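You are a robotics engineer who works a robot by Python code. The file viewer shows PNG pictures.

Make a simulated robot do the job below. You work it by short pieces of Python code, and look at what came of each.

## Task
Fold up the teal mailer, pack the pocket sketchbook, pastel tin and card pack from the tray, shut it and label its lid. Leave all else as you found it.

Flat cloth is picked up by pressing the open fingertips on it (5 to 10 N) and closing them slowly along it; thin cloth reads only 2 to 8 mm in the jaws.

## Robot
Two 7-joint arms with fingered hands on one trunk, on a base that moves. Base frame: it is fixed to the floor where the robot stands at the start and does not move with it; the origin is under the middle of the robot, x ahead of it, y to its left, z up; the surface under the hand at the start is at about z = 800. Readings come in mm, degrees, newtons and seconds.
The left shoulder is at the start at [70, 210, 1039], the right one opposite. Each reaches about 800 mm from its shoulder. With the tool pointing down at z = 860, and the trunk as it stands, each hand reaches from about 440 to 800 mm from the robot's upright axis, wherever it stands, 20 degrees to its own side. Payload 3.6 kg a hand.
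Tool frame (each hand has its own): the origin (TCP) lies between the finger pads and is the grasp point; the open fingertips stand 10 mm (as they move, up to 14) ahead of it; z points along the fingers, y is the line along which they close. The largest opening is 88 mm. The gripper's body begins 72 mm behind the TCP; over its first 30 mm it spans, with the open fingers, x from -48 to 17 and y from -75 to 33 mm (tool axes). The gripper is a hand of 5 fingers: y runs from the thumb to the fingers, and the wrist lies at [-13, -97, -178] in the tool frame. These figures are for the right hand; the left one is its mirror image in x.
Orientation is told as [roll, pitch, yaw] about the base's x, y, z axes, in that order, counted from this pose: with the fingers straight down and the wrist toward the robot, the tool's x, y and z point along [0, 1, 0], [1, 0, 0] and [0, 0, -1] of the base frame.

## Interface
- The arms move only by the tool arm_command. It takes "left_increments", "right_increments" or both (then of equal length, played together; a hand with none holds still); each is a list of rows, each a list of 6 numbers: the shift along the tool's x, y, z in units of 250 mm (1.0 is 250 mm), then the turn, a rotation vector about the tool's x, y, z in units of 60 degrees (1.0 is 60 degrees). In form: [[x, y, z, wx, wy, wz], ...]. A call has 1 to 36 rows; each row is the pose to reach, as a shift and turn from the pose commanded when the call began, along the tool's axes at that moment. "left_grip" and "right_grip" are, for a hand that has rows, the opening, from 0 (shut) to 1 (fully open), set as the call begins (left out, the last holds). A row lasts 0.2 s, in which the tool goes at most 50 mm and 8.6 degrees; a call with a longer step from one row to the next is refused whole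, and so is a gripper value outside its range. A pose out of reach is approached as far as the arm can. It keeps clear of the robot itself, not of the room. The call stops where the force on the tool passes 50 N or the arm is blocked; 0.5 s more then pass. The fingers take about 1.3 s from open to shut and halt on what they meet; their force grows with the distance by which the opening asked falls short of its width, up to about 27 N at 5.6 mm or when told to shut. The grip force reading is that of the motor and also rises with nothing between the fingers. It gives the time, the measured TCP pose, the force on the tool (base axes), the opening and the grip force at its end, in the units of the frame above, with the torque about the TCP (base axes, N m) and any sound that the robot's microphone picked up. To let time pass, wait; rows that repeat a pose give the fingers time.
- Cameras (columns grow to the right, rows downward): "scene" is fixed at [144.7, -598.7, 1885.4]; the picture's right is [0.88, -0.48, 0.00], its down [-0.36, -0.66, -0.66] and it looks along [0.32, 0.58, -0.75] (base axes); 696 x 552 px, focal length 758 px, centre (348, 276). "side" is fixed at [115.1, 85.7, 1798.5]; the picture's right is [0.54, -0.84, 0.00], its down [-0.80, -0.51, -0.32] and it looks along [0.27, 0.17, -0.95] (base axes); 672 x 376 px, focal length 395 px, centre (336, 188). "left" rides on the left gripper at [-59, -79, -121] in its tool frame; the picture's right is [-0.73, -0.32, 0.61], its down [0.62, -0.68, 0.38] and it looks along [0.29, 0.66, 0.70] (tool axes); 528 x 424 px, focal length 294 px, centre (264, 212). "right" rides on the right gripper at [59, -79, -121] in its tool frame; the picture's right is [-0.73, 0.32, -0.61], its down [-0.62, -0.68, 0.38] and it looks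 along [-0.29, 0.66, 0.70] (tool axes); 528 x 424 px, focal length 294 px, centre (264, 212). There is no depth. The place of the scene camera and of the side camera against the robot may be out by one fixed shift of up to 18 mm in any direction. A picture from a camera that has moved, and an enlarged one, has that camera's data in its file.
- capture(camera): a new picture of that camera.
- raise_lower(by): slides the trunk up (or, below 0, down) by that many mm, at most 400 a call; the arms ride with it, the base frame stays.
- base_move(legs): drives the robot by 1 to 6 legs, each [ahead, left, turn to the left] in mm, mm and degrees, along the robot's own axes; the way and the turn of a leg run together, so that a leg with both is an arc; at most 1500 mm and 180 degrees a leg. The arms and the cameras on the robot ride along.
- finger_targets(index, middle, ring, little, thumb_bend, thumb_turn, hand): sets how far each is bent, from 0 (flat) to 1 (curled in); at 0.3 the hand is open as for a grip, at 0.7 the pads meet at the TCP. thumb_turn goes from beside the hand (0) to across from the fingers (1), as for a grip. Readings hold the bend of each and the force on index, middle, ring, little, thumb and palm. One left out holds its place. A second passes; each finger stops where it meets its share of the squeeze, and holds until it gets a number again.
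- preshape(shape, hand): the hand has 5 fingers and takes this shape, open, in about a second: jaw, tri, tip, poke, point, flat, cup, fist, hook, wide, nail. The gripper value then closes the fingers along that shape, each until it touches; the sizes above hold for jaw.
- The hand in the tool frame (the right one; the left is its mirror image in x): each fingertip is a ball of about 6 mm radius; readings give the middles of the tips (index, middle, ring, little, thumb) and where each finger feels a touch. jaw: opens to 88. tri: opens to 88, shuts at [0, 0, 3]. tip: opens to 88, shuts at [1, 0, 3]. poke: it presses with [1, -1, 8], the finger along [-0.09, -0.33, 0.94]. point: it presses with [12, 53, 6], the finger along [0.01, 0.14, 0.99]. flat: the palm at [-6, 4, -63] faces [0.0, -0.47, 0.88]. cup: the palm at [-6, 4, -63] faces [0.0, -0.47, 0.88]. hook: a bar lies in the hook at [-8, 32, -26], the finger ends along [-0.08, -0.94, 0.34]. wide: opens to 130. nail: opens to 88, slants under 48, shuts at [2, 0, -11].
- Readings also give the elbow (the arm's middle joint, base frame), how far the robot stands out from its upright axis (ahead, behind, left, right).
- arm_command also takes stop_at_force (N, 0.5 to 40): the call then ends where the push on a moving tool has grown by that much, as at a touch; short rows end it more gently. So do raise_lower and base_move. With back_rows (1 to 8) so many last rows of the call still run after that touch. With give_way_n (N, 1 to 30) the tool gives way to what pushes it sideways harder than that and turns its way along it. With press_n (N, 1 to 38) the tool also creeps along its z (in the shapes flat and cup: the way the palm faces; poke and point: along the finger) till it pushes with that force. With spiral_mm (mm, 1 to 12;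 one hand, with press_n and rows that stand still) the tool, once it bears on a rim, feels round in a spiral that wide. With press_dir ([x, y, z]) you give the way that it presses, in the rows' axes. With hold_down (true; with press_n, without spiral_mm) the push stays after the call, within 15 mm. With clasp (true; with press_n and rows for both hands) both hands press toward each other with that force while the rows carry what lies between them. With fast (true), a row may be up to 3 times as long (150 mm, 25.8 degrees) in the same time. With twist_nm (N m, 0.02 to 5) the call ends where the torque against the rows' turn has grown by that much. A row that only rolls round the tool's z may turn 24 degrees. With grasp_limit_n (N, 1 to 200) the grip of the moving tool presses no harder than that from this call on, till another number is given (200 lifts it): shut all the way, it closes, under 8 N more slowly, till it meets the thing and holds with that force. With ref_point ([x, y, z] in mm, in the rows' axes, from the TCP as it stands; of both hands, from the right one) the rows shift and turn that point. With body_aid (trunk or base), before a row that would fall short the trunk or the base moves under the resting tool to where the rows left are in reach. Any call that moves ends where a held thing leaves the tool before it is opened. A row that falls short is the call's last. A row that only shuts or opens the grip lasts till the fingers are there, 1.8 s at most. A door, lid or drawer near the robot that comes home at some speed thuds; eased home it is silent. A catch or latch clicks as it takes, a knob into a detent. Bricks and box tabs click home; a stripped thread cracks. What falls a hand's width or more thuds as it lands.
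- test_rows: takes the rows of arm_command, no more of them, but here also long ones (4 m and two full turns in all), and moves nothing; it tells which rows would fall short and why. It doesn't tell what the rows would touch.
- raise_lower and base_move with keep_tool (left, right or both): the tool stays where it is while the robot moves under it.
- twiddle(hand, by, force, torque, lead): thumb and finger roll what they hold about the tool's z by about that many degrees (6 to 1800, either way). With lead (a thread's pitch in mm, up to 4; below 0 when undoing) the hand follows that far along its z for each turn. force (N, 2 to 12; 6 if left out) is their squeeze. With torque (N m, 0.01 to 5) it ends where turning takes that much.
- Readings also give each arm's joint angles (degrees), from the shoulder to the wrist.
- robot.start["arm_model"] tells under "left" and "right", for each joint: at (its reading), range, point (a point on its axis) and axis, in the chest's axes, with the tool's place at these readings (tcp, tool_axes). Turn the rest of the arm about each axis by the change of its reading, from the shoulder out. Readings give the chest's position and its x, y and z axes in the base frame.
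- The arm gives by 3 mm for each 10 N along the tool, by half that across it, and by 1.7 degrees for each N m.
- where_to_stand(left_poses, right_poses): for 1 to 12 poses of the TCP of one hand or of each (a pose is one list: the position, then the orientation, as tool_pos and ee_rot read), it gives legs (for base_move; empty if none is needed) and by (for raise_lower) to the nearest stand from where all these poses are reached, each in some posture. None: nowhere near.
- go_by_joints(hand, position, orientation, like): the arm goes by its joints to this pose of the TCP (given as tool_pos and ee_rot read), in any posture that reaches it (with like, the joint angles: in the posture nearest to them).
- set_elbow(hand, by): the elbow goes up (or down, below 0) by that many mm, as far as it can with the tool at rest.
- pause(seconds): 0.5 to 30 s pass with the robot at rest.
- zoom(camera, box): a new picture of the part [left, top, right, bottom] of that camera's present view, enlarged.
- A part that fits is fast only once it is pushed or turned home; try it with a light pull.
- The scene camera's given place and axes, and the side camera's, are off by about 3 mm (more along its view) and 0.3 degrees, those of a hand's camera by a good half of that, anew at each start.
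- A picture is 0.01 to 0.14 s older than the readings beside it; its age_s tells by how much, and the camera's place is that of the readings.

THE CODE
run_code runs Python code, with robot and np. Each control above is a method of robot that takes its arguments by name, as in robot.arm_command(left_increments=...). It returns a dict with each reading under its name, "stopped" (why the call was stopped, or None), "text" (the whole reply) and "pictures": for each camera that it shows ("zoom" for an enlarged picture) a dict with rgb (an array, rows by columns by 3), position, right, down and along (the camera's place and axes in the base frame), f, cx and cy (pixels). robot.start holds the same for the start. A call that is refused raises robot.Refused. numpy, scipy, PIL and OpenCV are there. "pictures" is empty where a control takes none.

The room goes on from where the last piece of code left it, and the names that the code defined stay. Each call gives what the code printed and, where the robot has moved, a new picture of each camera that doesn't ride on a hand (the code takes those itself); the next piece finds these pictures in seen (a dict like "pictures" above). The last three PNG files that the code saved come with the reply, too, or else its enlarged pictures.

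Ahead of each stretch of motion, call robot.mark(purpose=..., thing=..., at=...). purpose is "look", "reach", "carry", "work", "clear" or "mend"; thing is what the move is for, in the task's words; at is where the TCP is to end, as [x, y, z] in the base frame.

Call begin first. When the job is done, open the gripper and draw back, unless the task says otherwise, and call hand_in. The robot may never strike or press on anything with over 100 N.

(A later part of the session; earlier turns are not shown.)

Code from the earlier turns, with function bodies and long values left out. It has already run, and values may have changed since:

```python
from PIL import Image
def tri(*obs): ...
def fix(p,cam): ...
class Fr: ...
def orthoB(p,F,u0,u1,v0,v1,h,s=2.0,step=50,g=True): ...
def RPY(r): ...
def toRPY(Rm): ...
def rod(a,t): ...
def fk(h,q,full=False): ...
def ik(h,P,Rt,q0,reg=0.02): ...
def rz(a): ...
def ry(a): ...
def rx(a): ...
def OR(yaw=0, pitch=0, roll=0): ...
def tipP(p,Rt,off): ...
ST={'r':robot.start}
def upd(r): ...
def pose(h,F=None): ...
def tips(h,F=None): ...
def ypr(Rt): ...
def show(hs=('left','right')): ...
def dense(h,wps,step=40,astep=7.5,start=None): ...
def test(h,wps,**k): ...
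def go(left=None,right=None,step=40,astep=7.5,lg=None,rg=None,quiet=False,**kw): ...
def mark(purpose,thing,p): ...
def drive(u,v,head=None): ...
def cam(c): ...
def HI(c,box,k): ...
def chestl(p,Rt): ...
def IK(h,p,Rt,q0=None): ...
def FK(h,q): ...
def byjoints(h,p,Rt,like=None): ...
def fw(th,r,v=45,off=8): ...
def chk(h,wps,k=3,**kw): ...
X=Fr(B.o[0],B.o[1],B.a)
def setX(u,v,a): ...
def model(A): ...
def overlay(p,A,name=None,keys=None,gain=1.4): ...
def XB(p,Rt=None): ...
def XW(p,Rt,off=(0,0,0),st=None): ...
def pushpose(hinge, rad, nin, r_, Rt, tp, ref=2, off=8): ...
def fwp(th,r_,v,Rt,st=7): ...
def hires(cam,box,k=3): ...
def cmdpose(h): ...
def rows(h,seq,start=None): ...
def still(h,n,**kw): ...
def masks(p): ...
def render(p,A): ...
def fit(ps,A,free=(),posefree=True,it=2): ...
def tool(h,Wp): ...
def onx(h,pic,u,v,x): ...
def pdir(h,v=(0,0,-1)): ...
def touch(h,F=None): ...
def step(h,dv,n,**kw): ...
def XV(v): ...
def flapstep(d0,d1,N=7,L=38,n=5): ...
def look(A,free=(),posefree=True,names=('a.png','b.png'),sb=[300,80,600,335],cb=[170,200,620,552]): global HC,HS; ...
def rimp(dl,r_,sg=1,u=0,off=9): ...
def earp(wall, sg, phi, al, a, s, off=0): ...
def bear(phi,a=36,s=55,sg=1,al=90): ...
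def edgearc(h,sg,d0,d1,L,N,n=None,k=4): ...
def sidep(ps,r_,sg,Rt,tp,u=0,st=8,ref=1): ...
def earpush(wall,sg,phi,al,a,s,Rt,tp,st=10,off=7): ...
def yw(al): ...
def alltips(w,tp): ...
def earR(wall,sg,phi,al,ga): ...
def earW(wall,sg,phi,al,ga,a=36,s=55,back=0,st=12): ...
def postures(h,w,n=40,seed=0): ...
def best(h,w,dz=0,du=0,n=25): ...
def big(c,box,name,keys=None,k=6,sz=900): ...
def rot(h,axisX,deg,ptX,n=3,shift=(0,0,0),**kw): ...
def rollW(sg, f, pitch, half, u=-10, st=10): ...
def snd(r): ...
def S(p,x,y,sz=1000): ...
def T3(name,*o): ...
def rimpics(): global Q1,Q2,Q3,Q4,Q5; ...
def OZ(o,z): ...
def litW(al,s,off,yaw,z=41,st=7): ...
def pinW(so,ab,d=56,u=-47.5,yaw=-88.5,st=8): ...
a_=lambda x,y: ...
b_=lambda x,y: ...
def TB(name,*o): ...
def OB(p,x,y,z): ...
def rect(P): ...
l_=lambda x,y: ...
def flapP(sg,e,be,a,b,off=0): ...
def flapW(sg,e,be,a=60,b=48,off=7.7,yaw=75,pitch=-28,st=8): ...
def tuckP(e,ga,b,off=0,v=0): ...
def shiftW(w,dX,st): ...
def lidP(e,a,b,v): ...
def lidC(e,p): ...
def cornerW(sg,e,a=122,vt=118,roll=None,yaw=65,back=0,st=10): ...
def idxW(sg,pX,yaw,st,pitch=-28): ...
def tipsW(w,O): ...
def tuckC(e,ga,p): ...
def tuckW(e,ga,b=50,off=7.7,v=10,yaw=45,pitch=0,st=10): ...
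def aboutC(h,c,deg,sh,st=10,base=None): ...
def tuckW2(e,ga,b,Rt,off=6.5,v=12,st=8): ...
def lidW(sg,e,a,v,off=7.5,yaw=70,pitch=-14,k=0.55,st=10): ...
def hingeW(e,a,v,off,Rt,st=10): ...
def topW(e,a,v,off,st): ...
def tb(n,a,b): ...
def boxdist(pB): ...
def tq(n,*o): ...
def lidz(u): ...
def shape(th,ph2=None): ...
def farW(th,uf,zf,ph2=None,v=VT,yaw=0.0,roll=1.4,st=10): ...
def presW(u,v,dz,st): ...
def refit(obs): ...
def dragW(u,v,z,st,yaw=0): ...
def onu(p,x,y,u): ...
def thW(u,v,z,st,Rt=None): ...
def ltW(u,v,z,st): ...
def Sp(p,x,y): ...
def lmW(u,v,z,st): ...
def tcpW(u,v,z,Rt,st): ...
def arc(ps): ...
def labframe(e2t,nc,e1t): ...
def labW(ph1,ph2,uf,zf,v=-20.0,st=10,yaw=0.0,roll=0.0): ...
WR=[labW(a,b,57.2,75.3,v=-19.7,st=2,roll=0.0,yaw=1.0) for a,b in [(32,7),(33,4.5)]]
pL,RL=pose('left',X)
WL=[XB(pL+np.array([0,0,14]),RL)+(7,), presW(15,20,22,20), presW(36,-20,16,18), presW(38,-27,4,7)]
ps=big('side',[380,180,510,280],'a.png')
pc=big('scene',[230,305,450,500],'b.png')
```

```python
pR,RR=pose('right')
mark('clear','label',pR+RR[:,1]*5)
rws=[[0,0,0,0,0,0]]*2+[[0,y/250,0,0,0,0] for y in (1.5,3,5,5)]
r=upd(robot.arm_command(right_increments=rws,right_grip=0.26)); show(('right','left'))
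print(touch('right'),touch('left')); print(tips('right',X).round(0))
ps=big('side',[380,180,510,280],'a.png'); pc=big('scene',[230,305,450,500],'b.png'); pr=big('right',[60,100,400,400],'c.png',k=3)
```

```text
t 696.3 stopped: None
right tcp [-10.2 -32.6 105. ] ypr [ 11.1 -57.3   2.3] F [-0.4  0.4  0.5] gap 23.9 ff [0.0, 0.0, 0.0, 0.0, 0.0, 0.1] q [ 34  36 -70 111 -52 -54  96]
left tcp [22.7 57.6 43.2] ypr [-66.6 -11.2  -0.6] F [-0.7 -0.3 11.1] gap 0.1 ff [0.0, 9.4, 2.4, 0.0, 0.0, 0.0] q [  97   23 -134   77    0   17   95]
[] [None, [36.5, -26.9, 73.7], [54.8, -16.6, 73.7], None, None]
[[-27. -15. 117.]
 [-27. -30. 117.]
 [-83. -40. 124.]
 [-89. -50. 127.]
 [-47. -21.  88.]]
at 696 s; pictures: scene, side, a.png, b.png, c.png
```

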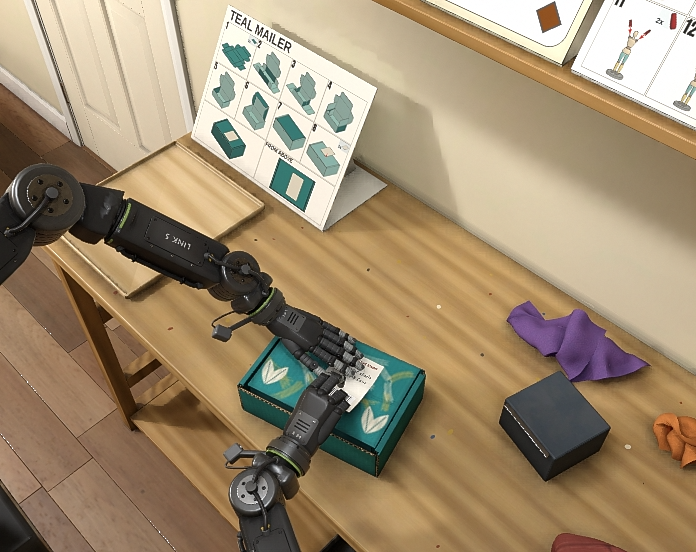

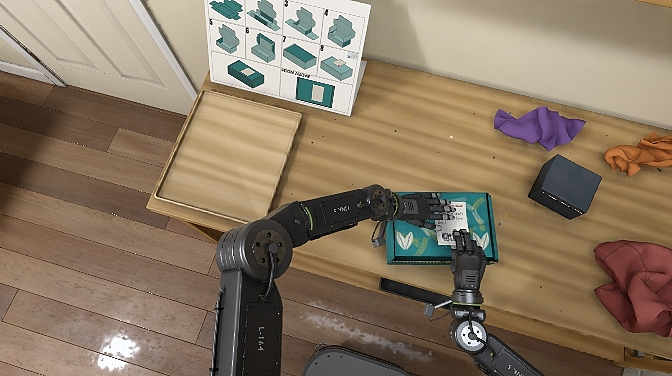

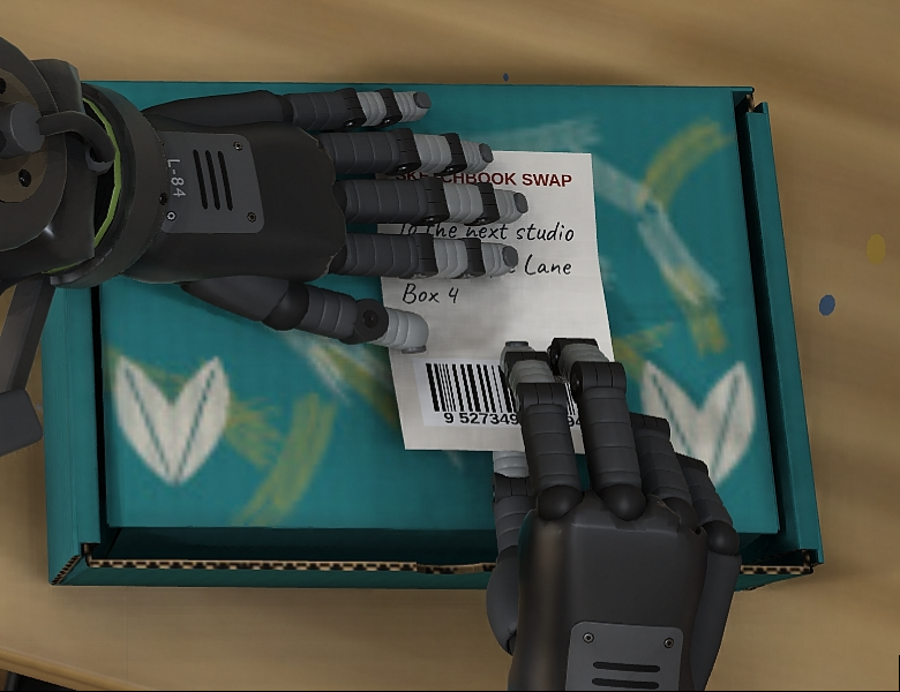

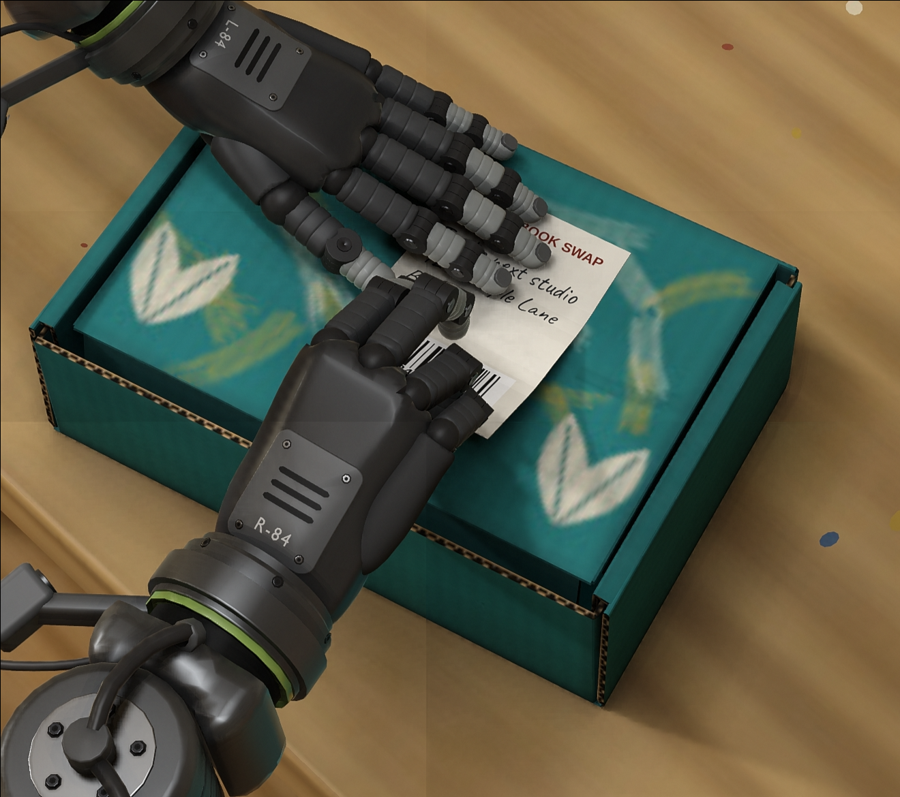

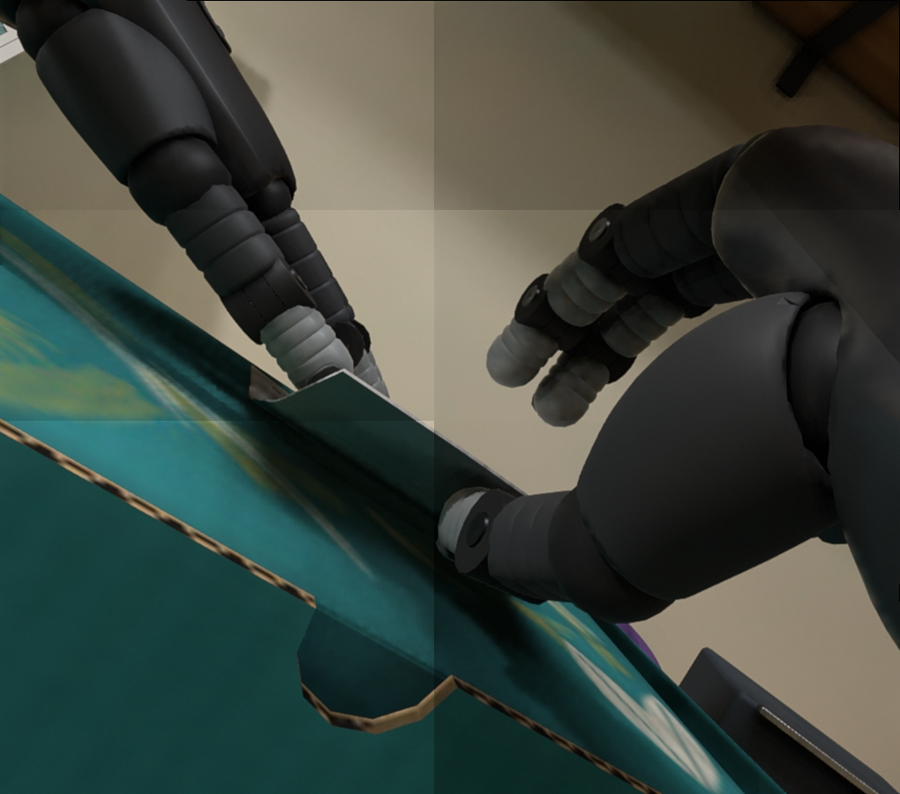

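```python
pR,RR=pose('right',X)
WR=[XB(pR+np.array([-20,0,0.5]),RR)+(5,), XB(pR+np.array([-42,-8,14]),RR)+(14,), XB(pR+np.array([-70,-70,70]),OR(0,-52))+(30,), XB(pR+np.array([-75,-150,115]),OR(0,-45))+(40,)]
test('right',WR)
mark('clear','label',WR[-1][0])
r=go(right=WR[:2],stop_at_force=4)
print(r.get('stopped'),touch('right'),touch('left'))
if not r.get('stopped'): r=go(right=WR[2:],rg=0.6)
ps=big('side',[380,180,510,280],'a.png'); pc=big('scene',[230,305,450,500],'b.png'); pl=big('left',[100,0,400,230],'c.png',k=3)
```

```text
right 13 every row is in reach
right fingertips at the last pose, as now bent (base frame): [[448.0, -197.0, 1029.0], [456.0, -209.0, 1029.0], [420.0, -247.0, 1047.0], [421.0, -259.0, 1051.0], [430.0, -216.0, 1005.0]]
t 698.9 stopped: None
right tcp [-46.9 -50.7 118.9] ypr [ 11.1 -57.3   2.5] F [ 0.2  0.2 -0.9] gap 23.9 ff [0.0, 0.0, 0.1, 0.0, 0.0, 0.0] q [ 31  43 -71 121 -52 -58  94]
None [] [None, [37.0, -27.1, 73.9], [54.8, -18.1, 74.2], None, None]
t 700.8 stopped: None
right tcp [ -41.4 -199.2  219.5] ypr [ 16.3 -44.5   0.2] F [-0.4 -0.6  0.2] gap 50.8 ff [0.0, 0.1, 0.1, 0.1, 0.0, 0.0] q [ 48  78 -61 134  -6 -38  85]
at 701 s; pictures: scene, side, a.png, b.png, c.png
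```

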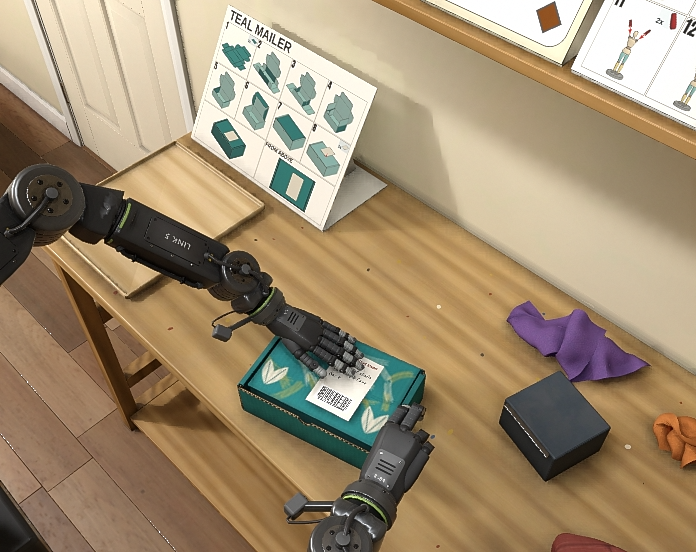

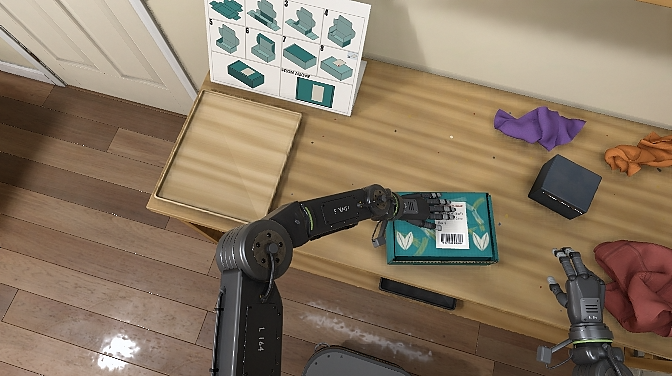

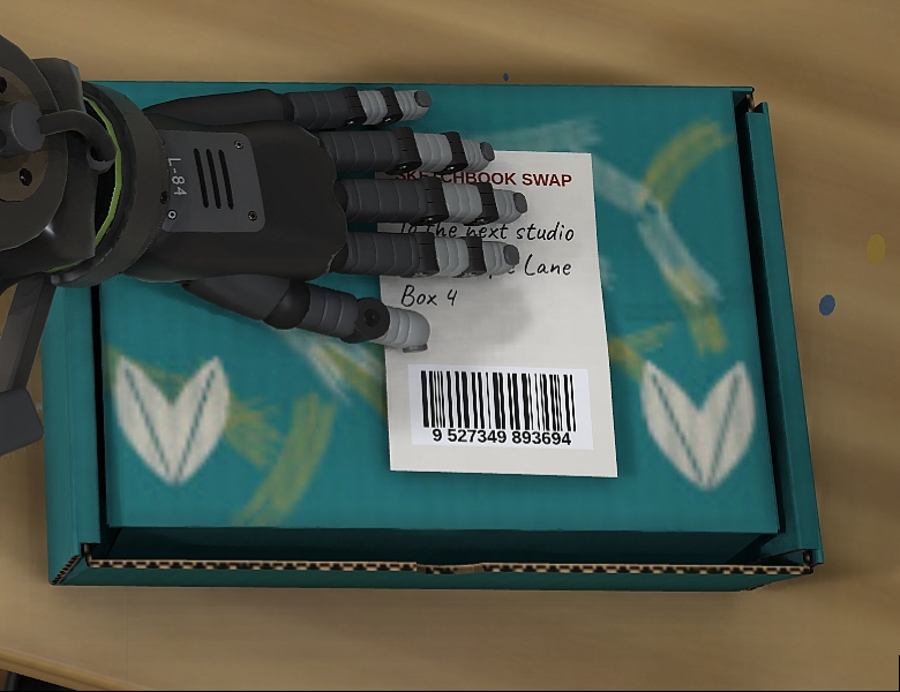

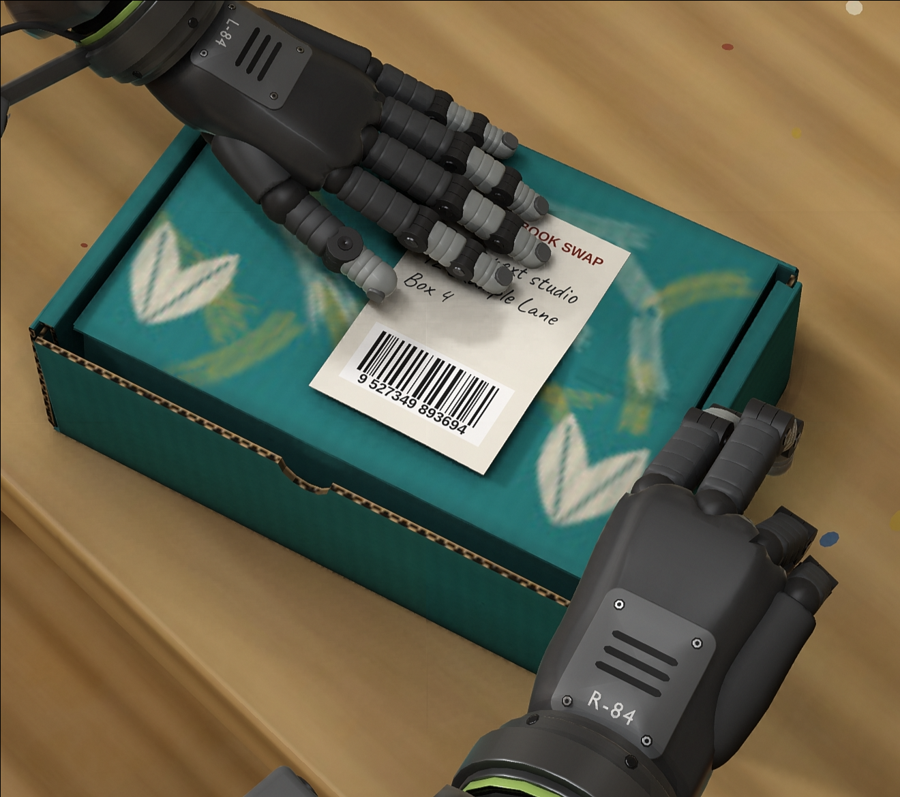

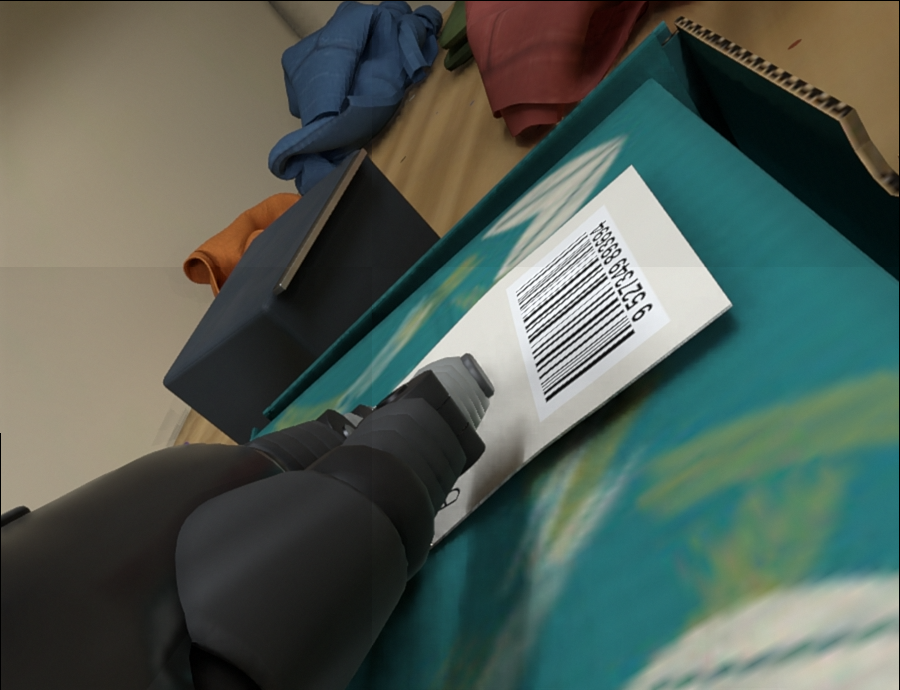

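```python
pL,RL=pose('left',X)
WL=[XB(pL+np.array([0,0,12]),RL)+(7,), presW(18,-25,17,16), presW(0,-24,9,12)]
test('left',WL)
mark('work','label',presW(0,-24,0,5)[0])
r=go(left=WL)
print(tips('left',X).round(0),touch('left'))
r=still('left',5,press_n=9,press_dir=pdir('left'))
print(touch('left'))
ps=big('side',[380,180,510,280],'a.png'); pc=big('scene',[230,305,450,500],'b.png'); pl=big('left',[100,0,400,230],'c.png',k=3)
```

```text
left 6 every row is in reach
left fingertips at the last pose, as now bent (base frame): [[438.0, -31.0, 889.0], [457.0, -25.0, 884.0], [466.0, -7.0, 886.0], [469.0, 19.0, 894.0], [395.0, -16.0, 900.0]]
t 702.7 stopped: None
left tcp [-14.3  50.3  52.4] ypr [-66.6 -10.2  -0.3] F [-0.3  0.4  0.1] gap 0.1 ff [0.0, 0.4, 0.1, 0.1, 0.0, 0.1] q [ 102   25 -137   89    0    9   97]
[[-20. -20.  88.]
 [ -2. -21.  79.]
 [ 16. -13.  84.]
 [ 33.   6.  94.]
 [-48.  16. 101.]] [None, [-2.0, -20.6, 73.6], None, None, None]
t 704.4 stopped: None
left tcp [-13.   50.7  41.9] ypr [-66.4 -10.5  -0.4] F [0.1 0.9 2.1] gap 0.1 ff [0.0, 2.7, 0.0, 0.0, 0.0, 0.0] q [ 100   25 -136   89    0    9   96]
[None, [0.6, -25.4, 73.2], None, None, None]
at 704 s; pictures: scene, side, a.png, b.png, c.png
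```

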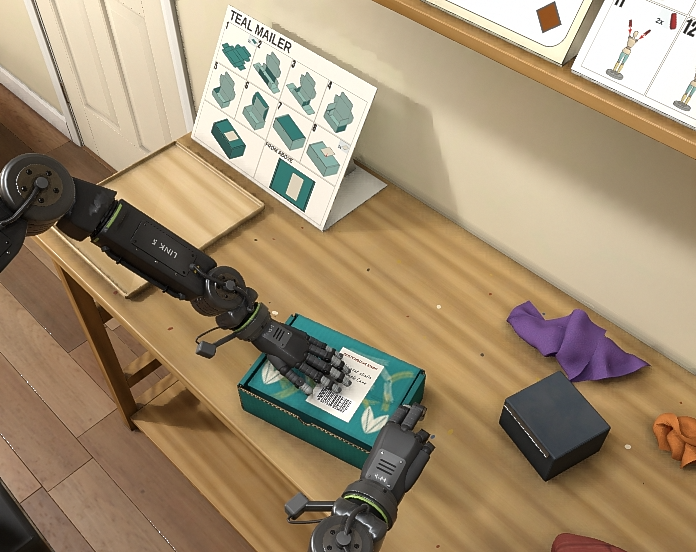

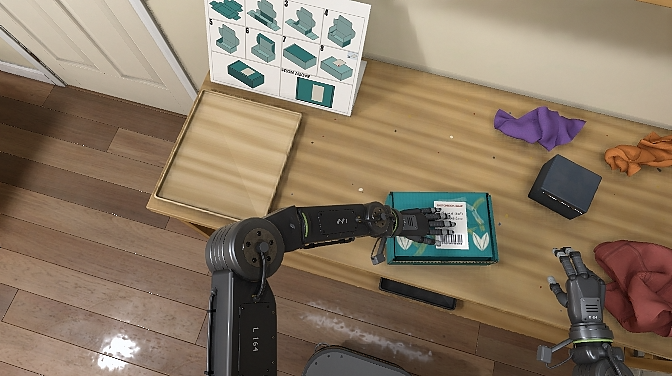

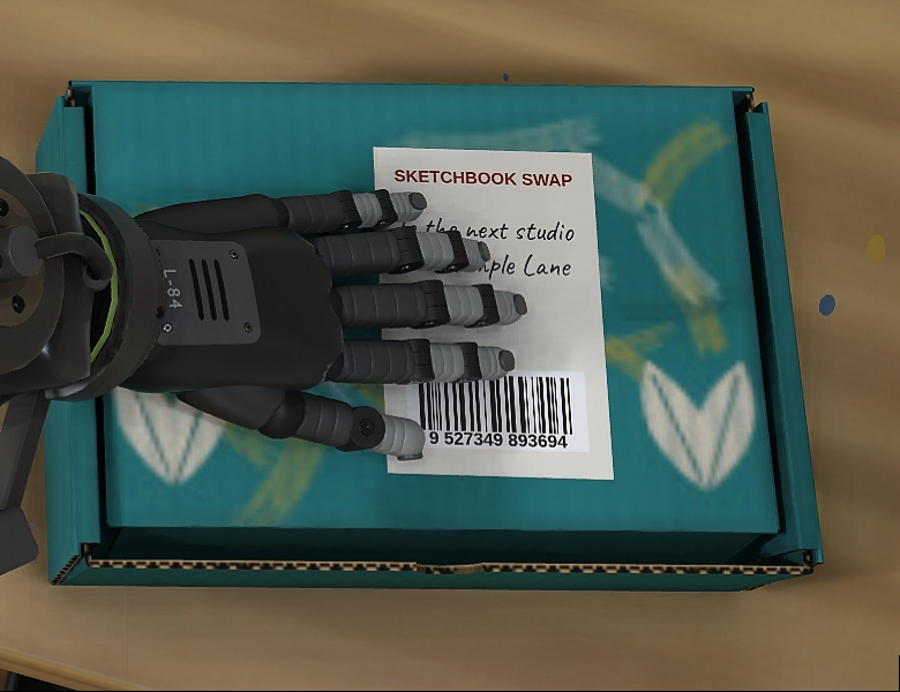

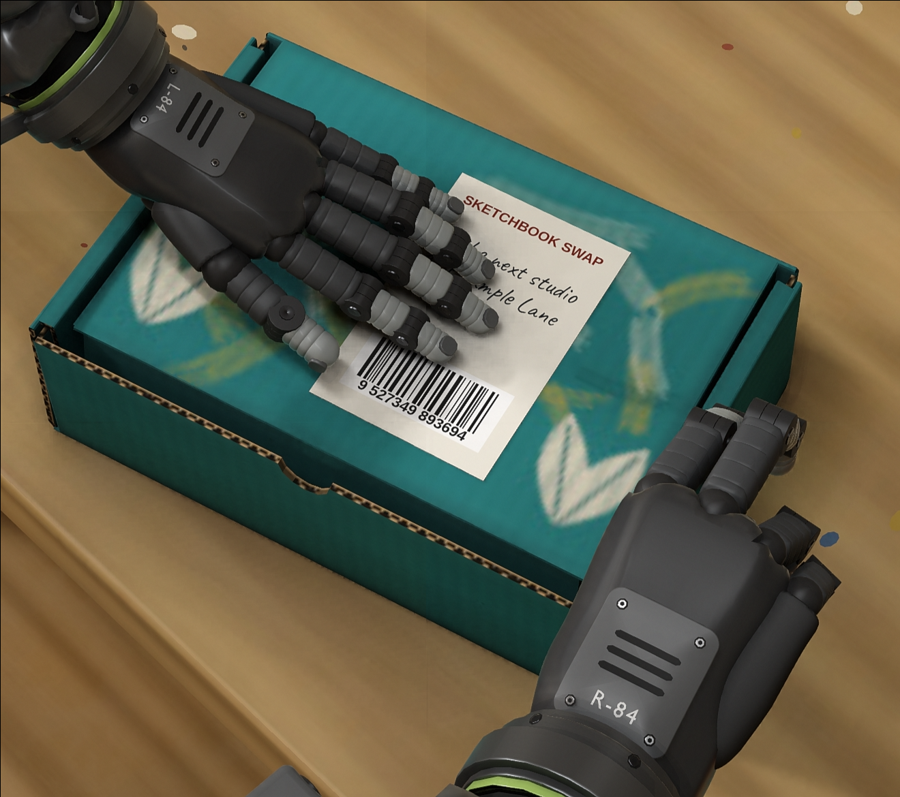

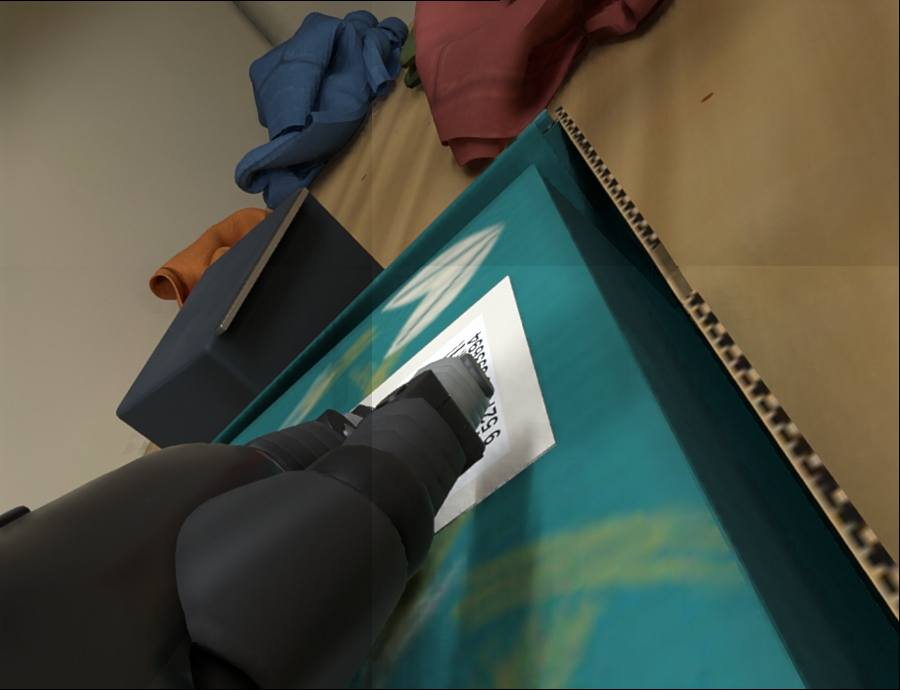

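```python
r=still('left',5,press_n=9,press_dir=pdir('left')); print(touch('left'))
pL,RL=pose('left',X)
WL=[XB(pL+np.array([0,0,14]),RL)+(7,), presW(-18,-24,17,16), presW(-35,-24,10,12), presW(-35,-24,2,4)]
test('left',WL)
for w in WL: print(tipsW(w,np.array(ST['r']['left_fingertips'])).round(0).tolist())
```

```text
t 706.1 stopped: None
left tcp [-14.4  50.5  41.6] ypr [-66.5 -11.3  -0.1] F [-0.4  1.6  9.1] gap 0.1 ff [0.0, 5.8, 3.0, 0.0, 0.0, 0.0] q [  99   26 -135   88   -1    9   95]
[None, [-0.2, -24.1, 74.2], [17.2, -13.8, 74.3], None, None]
left 8 every row is in reach
left fingertips at the last pose, as now bent (base frame): [[409.0, -49.0, 882.0], [429.0, -44.0, 880.0], [438.0, -24.0, 881.0], [440.0, 1.0, 887.0], [366.0, -34.0, 893.0]]
[[-20.0, -19.0, 93.0], [-1.0, -24.0, 91.0], [17.0, -13.0, 92.0], [33.0, 7.0, 98.0], [-49.0, 17.0, 105.0]]
[[-37.0, -19.0, 99.0], [-18.0, -24.0, 97.0], [0.0, -14.0, 98.0], [16.0, 7.0, 104.0], [-66.0, 17.0, 110.0]]
[[-54.0, -19.0, 91.0], [-35.0, -24.0, 90.0], [-17.0, -14.0, 91.0], [-1.0, 7.0, 97.0], [-83.0, 17.0, 103.0]]
[[-54.0, -19.0, 83.0], [-35.0, -24.0, 82.0], [-17.0, -14.0, 83.0], [-1.0, 7.0, 89.0], [-83.0, 17.0, 95.0]]
at 706 s; pictures: scene, side
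```

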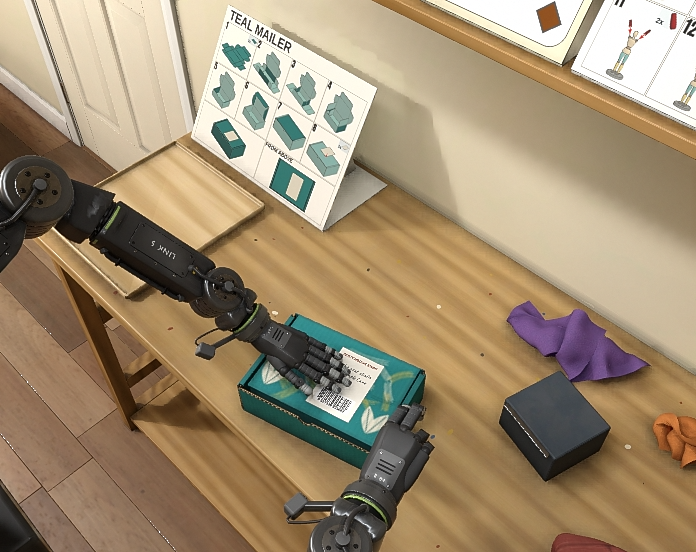

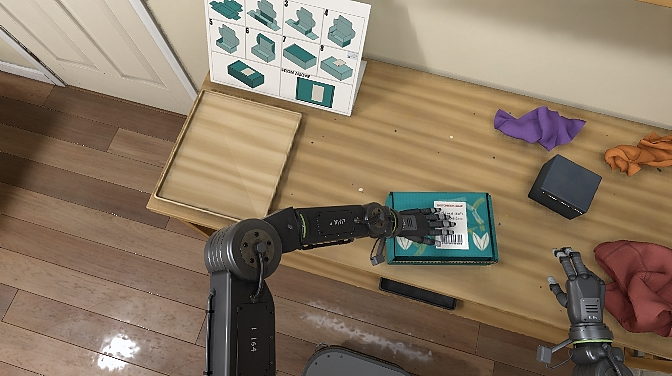

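```python
mark('work','label',WL[-1][0])
r=go(left=WL)
print(tips('left',X).round(0),touch('left'))
r=still('left',7,press_n=9,press_dir=pdir('left'))
print(touch('left'))
ps=big('side',[380,180,510,280],'a.png'); pc=big('scene',[230,305,450,500],'b.png'); pl=big('left',[100,0,400,230],'c.png',k=3)
```

```text
t 708.1 stopped: None
left tcp [-46.   41.2  46.1] ypr [-66.6 -11.   -0.1] F [-0.5  0.2  1.7] gap 0.1 ff [0.1, 0.3, 0.0, 0.0, 0.0, 0.0] q [ 102   26 -136   97    0    2   95]
[[-53. -19.  83.]
 [-34. -23.  79.]
 [-17. -14.  82.]
 [ -0.   7.  89.]
 [-82.  17.  95.]] [None, [-34.4, -23.0, 73.3], None, None, None]
t 710.2 stopped: None
left tcp [-47.1  40.1  37.9] ypr [-66.6 -12.2   0.1] F [0.1 0.7 8.3] gap 0.1 ff [0.3, 5.2, 2.5, 0.0, 0.0, 0.0] q [  99   28 -134   96   -1    2   94]
[None, [-35.2, -25.7, 72.9], [-16.8, -13.7, 73.1], None, None]
at 710 s; pictures: scene, side, a.png, b.png, c.png
```

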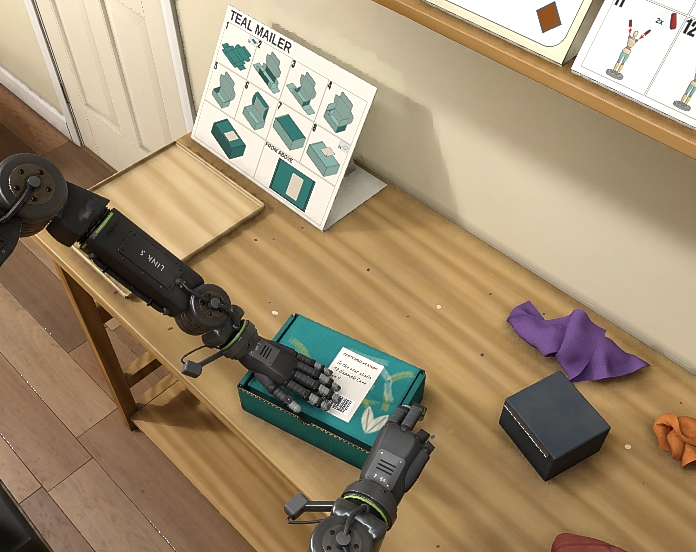

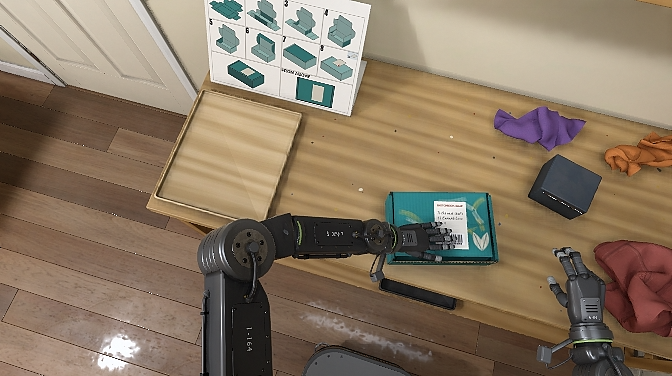

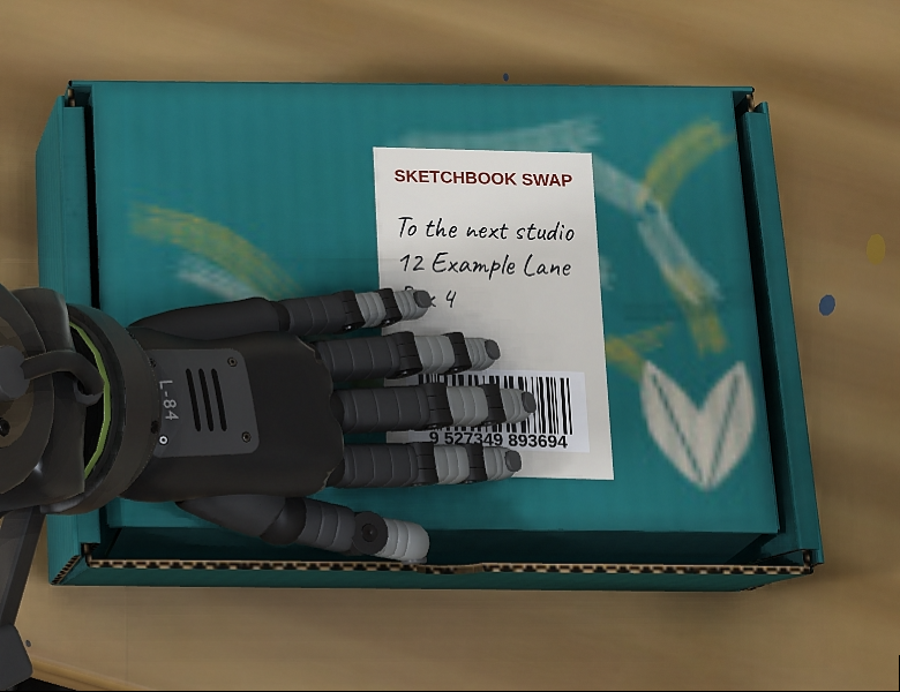

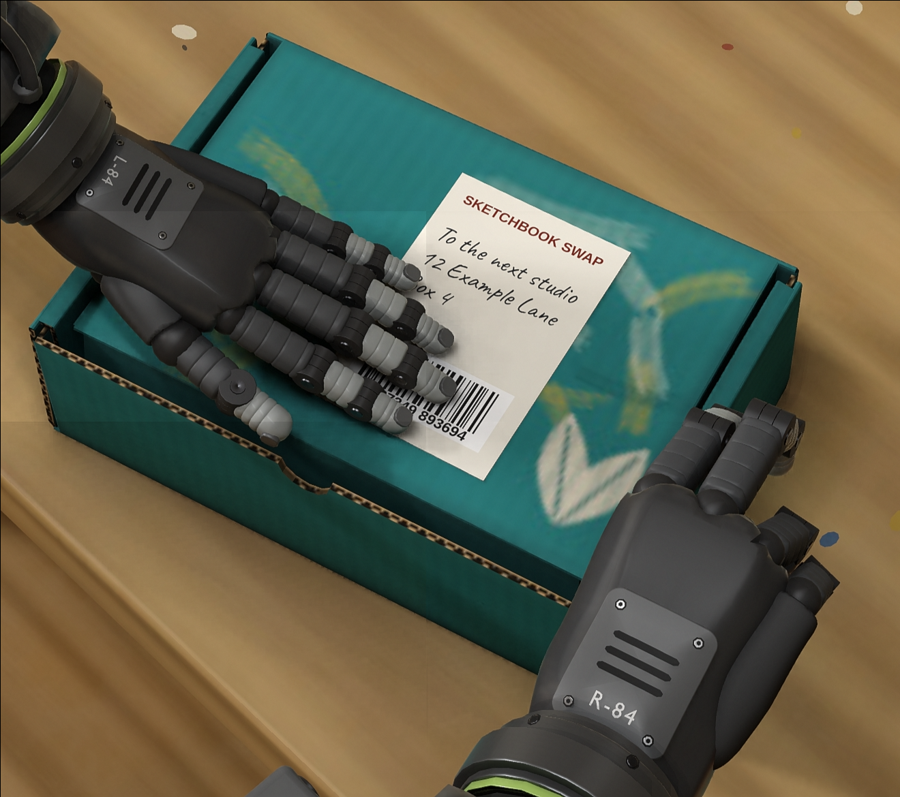

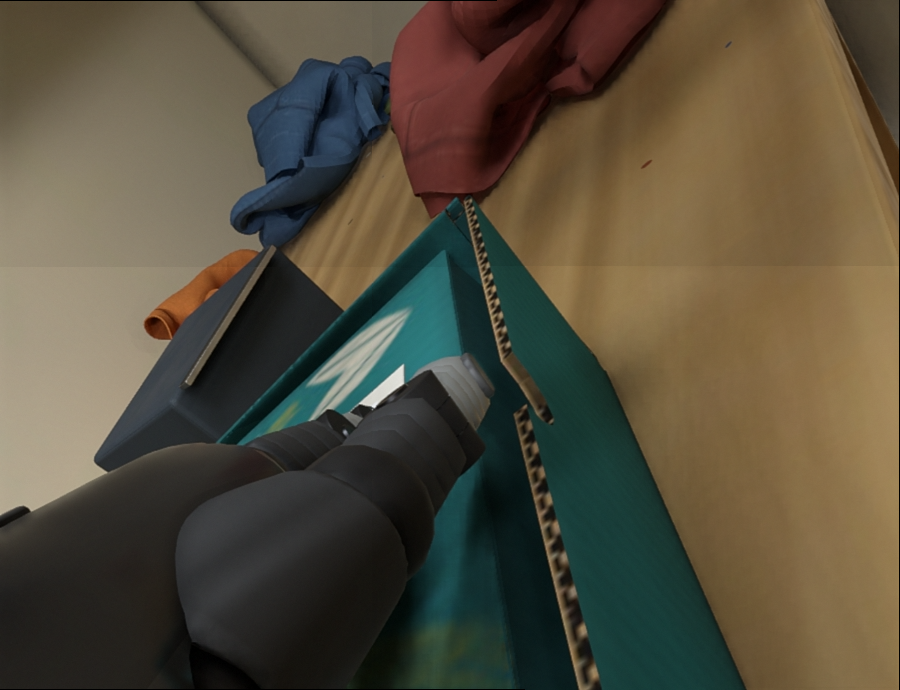

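```python
pL,RL=pose('left',X)
WL=[XB(pL+np.array([0,0,18]),RL)+(8,), XB(pL+np.array([-8,40,70]),RL)+(30,), XB(pL+np.array([-15,150,130]),OR(-70,-14))+(40,)]
test('left',WL)
mark('clear','teal mailer',WL[-1][0])
r=go(left=WL)
ps=big('side',[380,180,510,280],'a.png'); pc=big('scene',[230,305,450,500],'b.png'); pr=big('right',[0,120,400,424],'c.png',k=3)
```

```text
left 10 every row is in reach
left fingertips at the last pose, as now bent (base frame): [[332.0, 81.0, 1011.0], [351.0, 91.0, 1009.0], [356.0, 111.0, 1010.0], [351.0, 137.0, 1015.0], [287.0, 86.0, 1020.0]]
t 713.3 stopped: None
left tcp [-98.6 180.  169.9] ypr [-54.  -12.6  -0.6] F [ 0.7  0.  -0.3] gap 0.1 ff [0.1, 0.0, 0.0, 0.0, 0.0, 0.0] q [ 132   59 -148  124  -75   13  172]
at 713 s; pictures: scene, side, a.png, b.png, c.png
```

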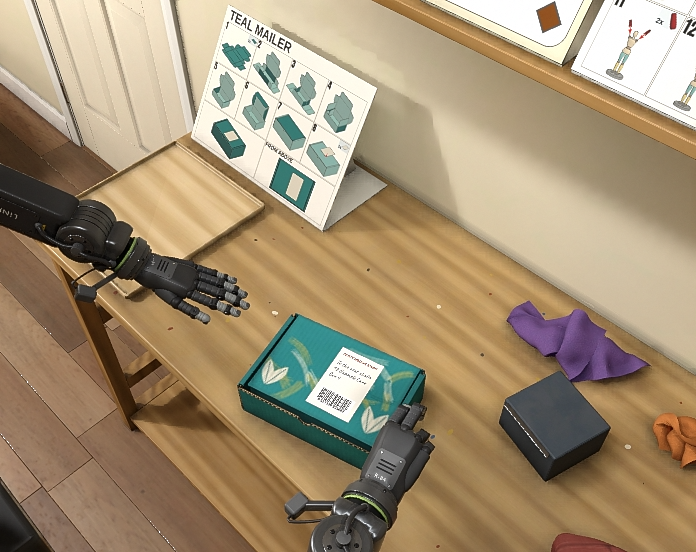

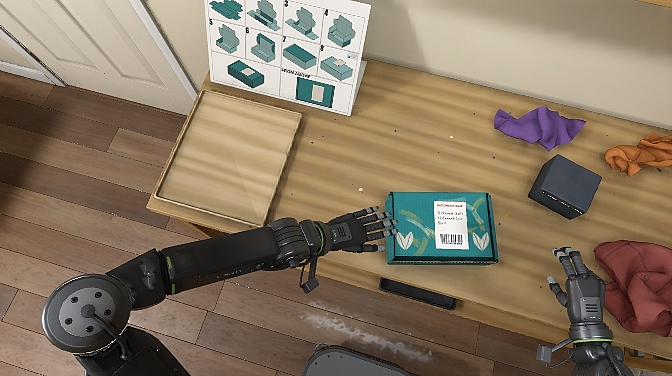

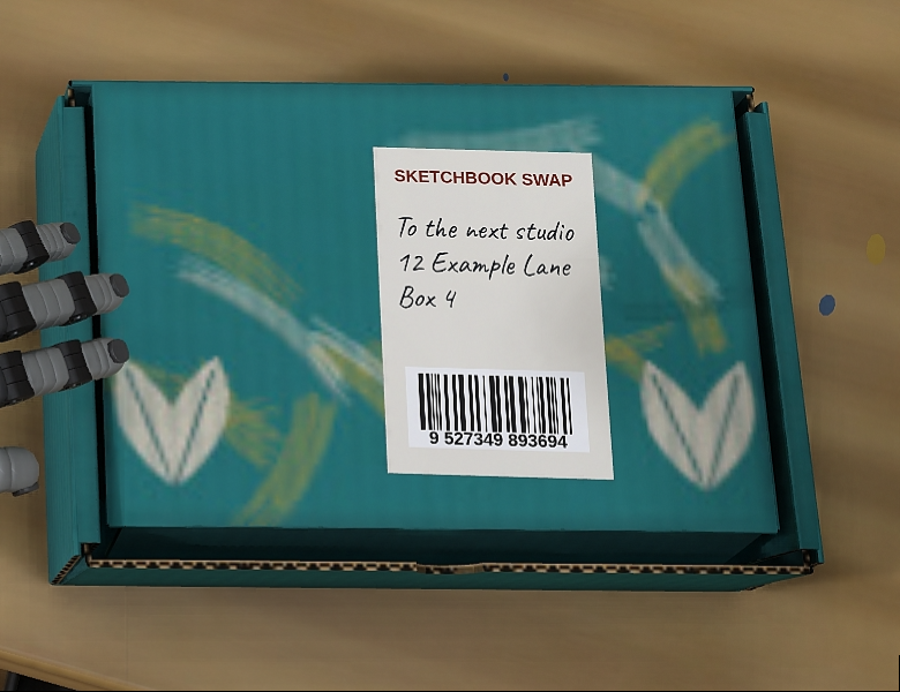

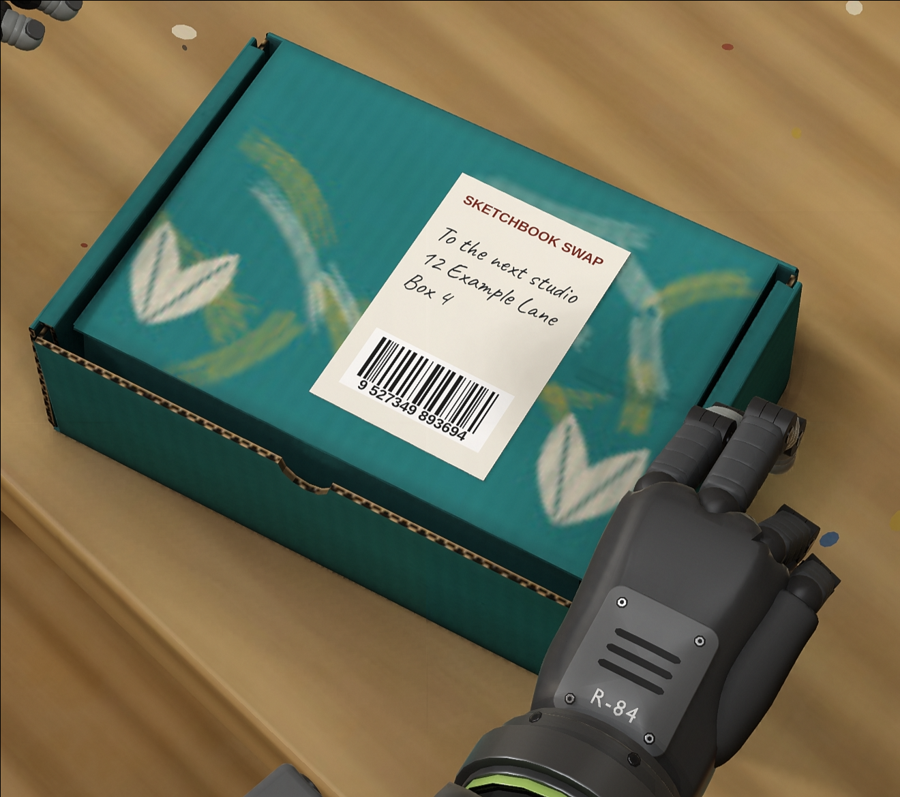

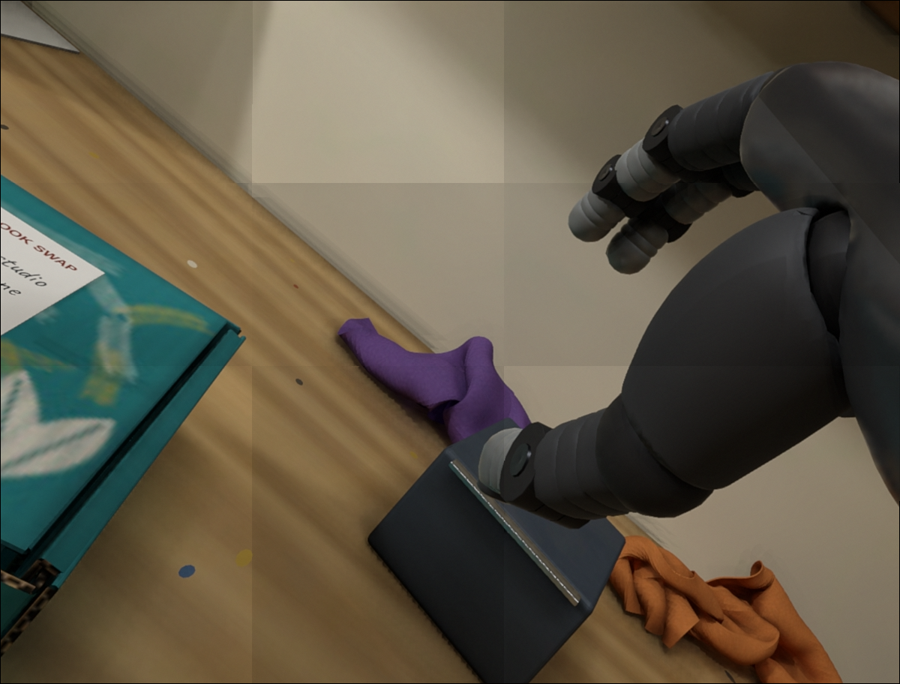

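```python
L=[T3('fl',S(ps,373,147,900),S(pc,462,173,900)),T3('fr',S(ps,592,153,900),S(pc,630,252,900)),T3('nl',S(ps,387.5,473,900),S(pc,310,391,900)),T3('nr',S(ps,613,479,900),S(pc,484,480,900))]
C=[T3('lid fl',S(ps,91,83,900),S(pc,276,39,900)),T3('lid fr',S(ps,734,88,900),S(pc,778,265,900)),T3('lid nl',S(ps,107,526,900),S(pc,74,329,900))]
print('centre',np.mean(L,0).round(1),'yaw',np.degrees(np.arctan2((L[0]+L[1]-L[2]-L[3])[1],(L[0]+L[1]-L[2]-L[3])[0])).round(1))
for c,n in (('scene','a.png'),('side','b.png')):
    a=robot.start['pictures'][c]['rgb']; b=robot.capture(camera=c)['pictures'][c]['rgb']
    Image.fromarray(np.concatenate([a,b],1 if c=='scene' else 0).astype(np.uint8)).save(n)
```

```text
fl [58.4 15.7 74.4] [0.4 0.4]
fr [ 56.2 -60.8  76.2] [0.3 0.3]
nl [-56.   18.   70.2] [0.1 0.1]
nr [-57.6 -58.5  70.8] [0.2 0.2]
lid fl [ 79.9 115.   76.3] [1.5 1.5]
lid fr [  80.4 -113.8   74.8] [1. 1.]
lid nl [-74.1 113.7  65.6] [0.1 0.1]
centre [  0.2 -21.4  72.9] yaw -1.2
at 713 s; pictures: a.png, b.png
```

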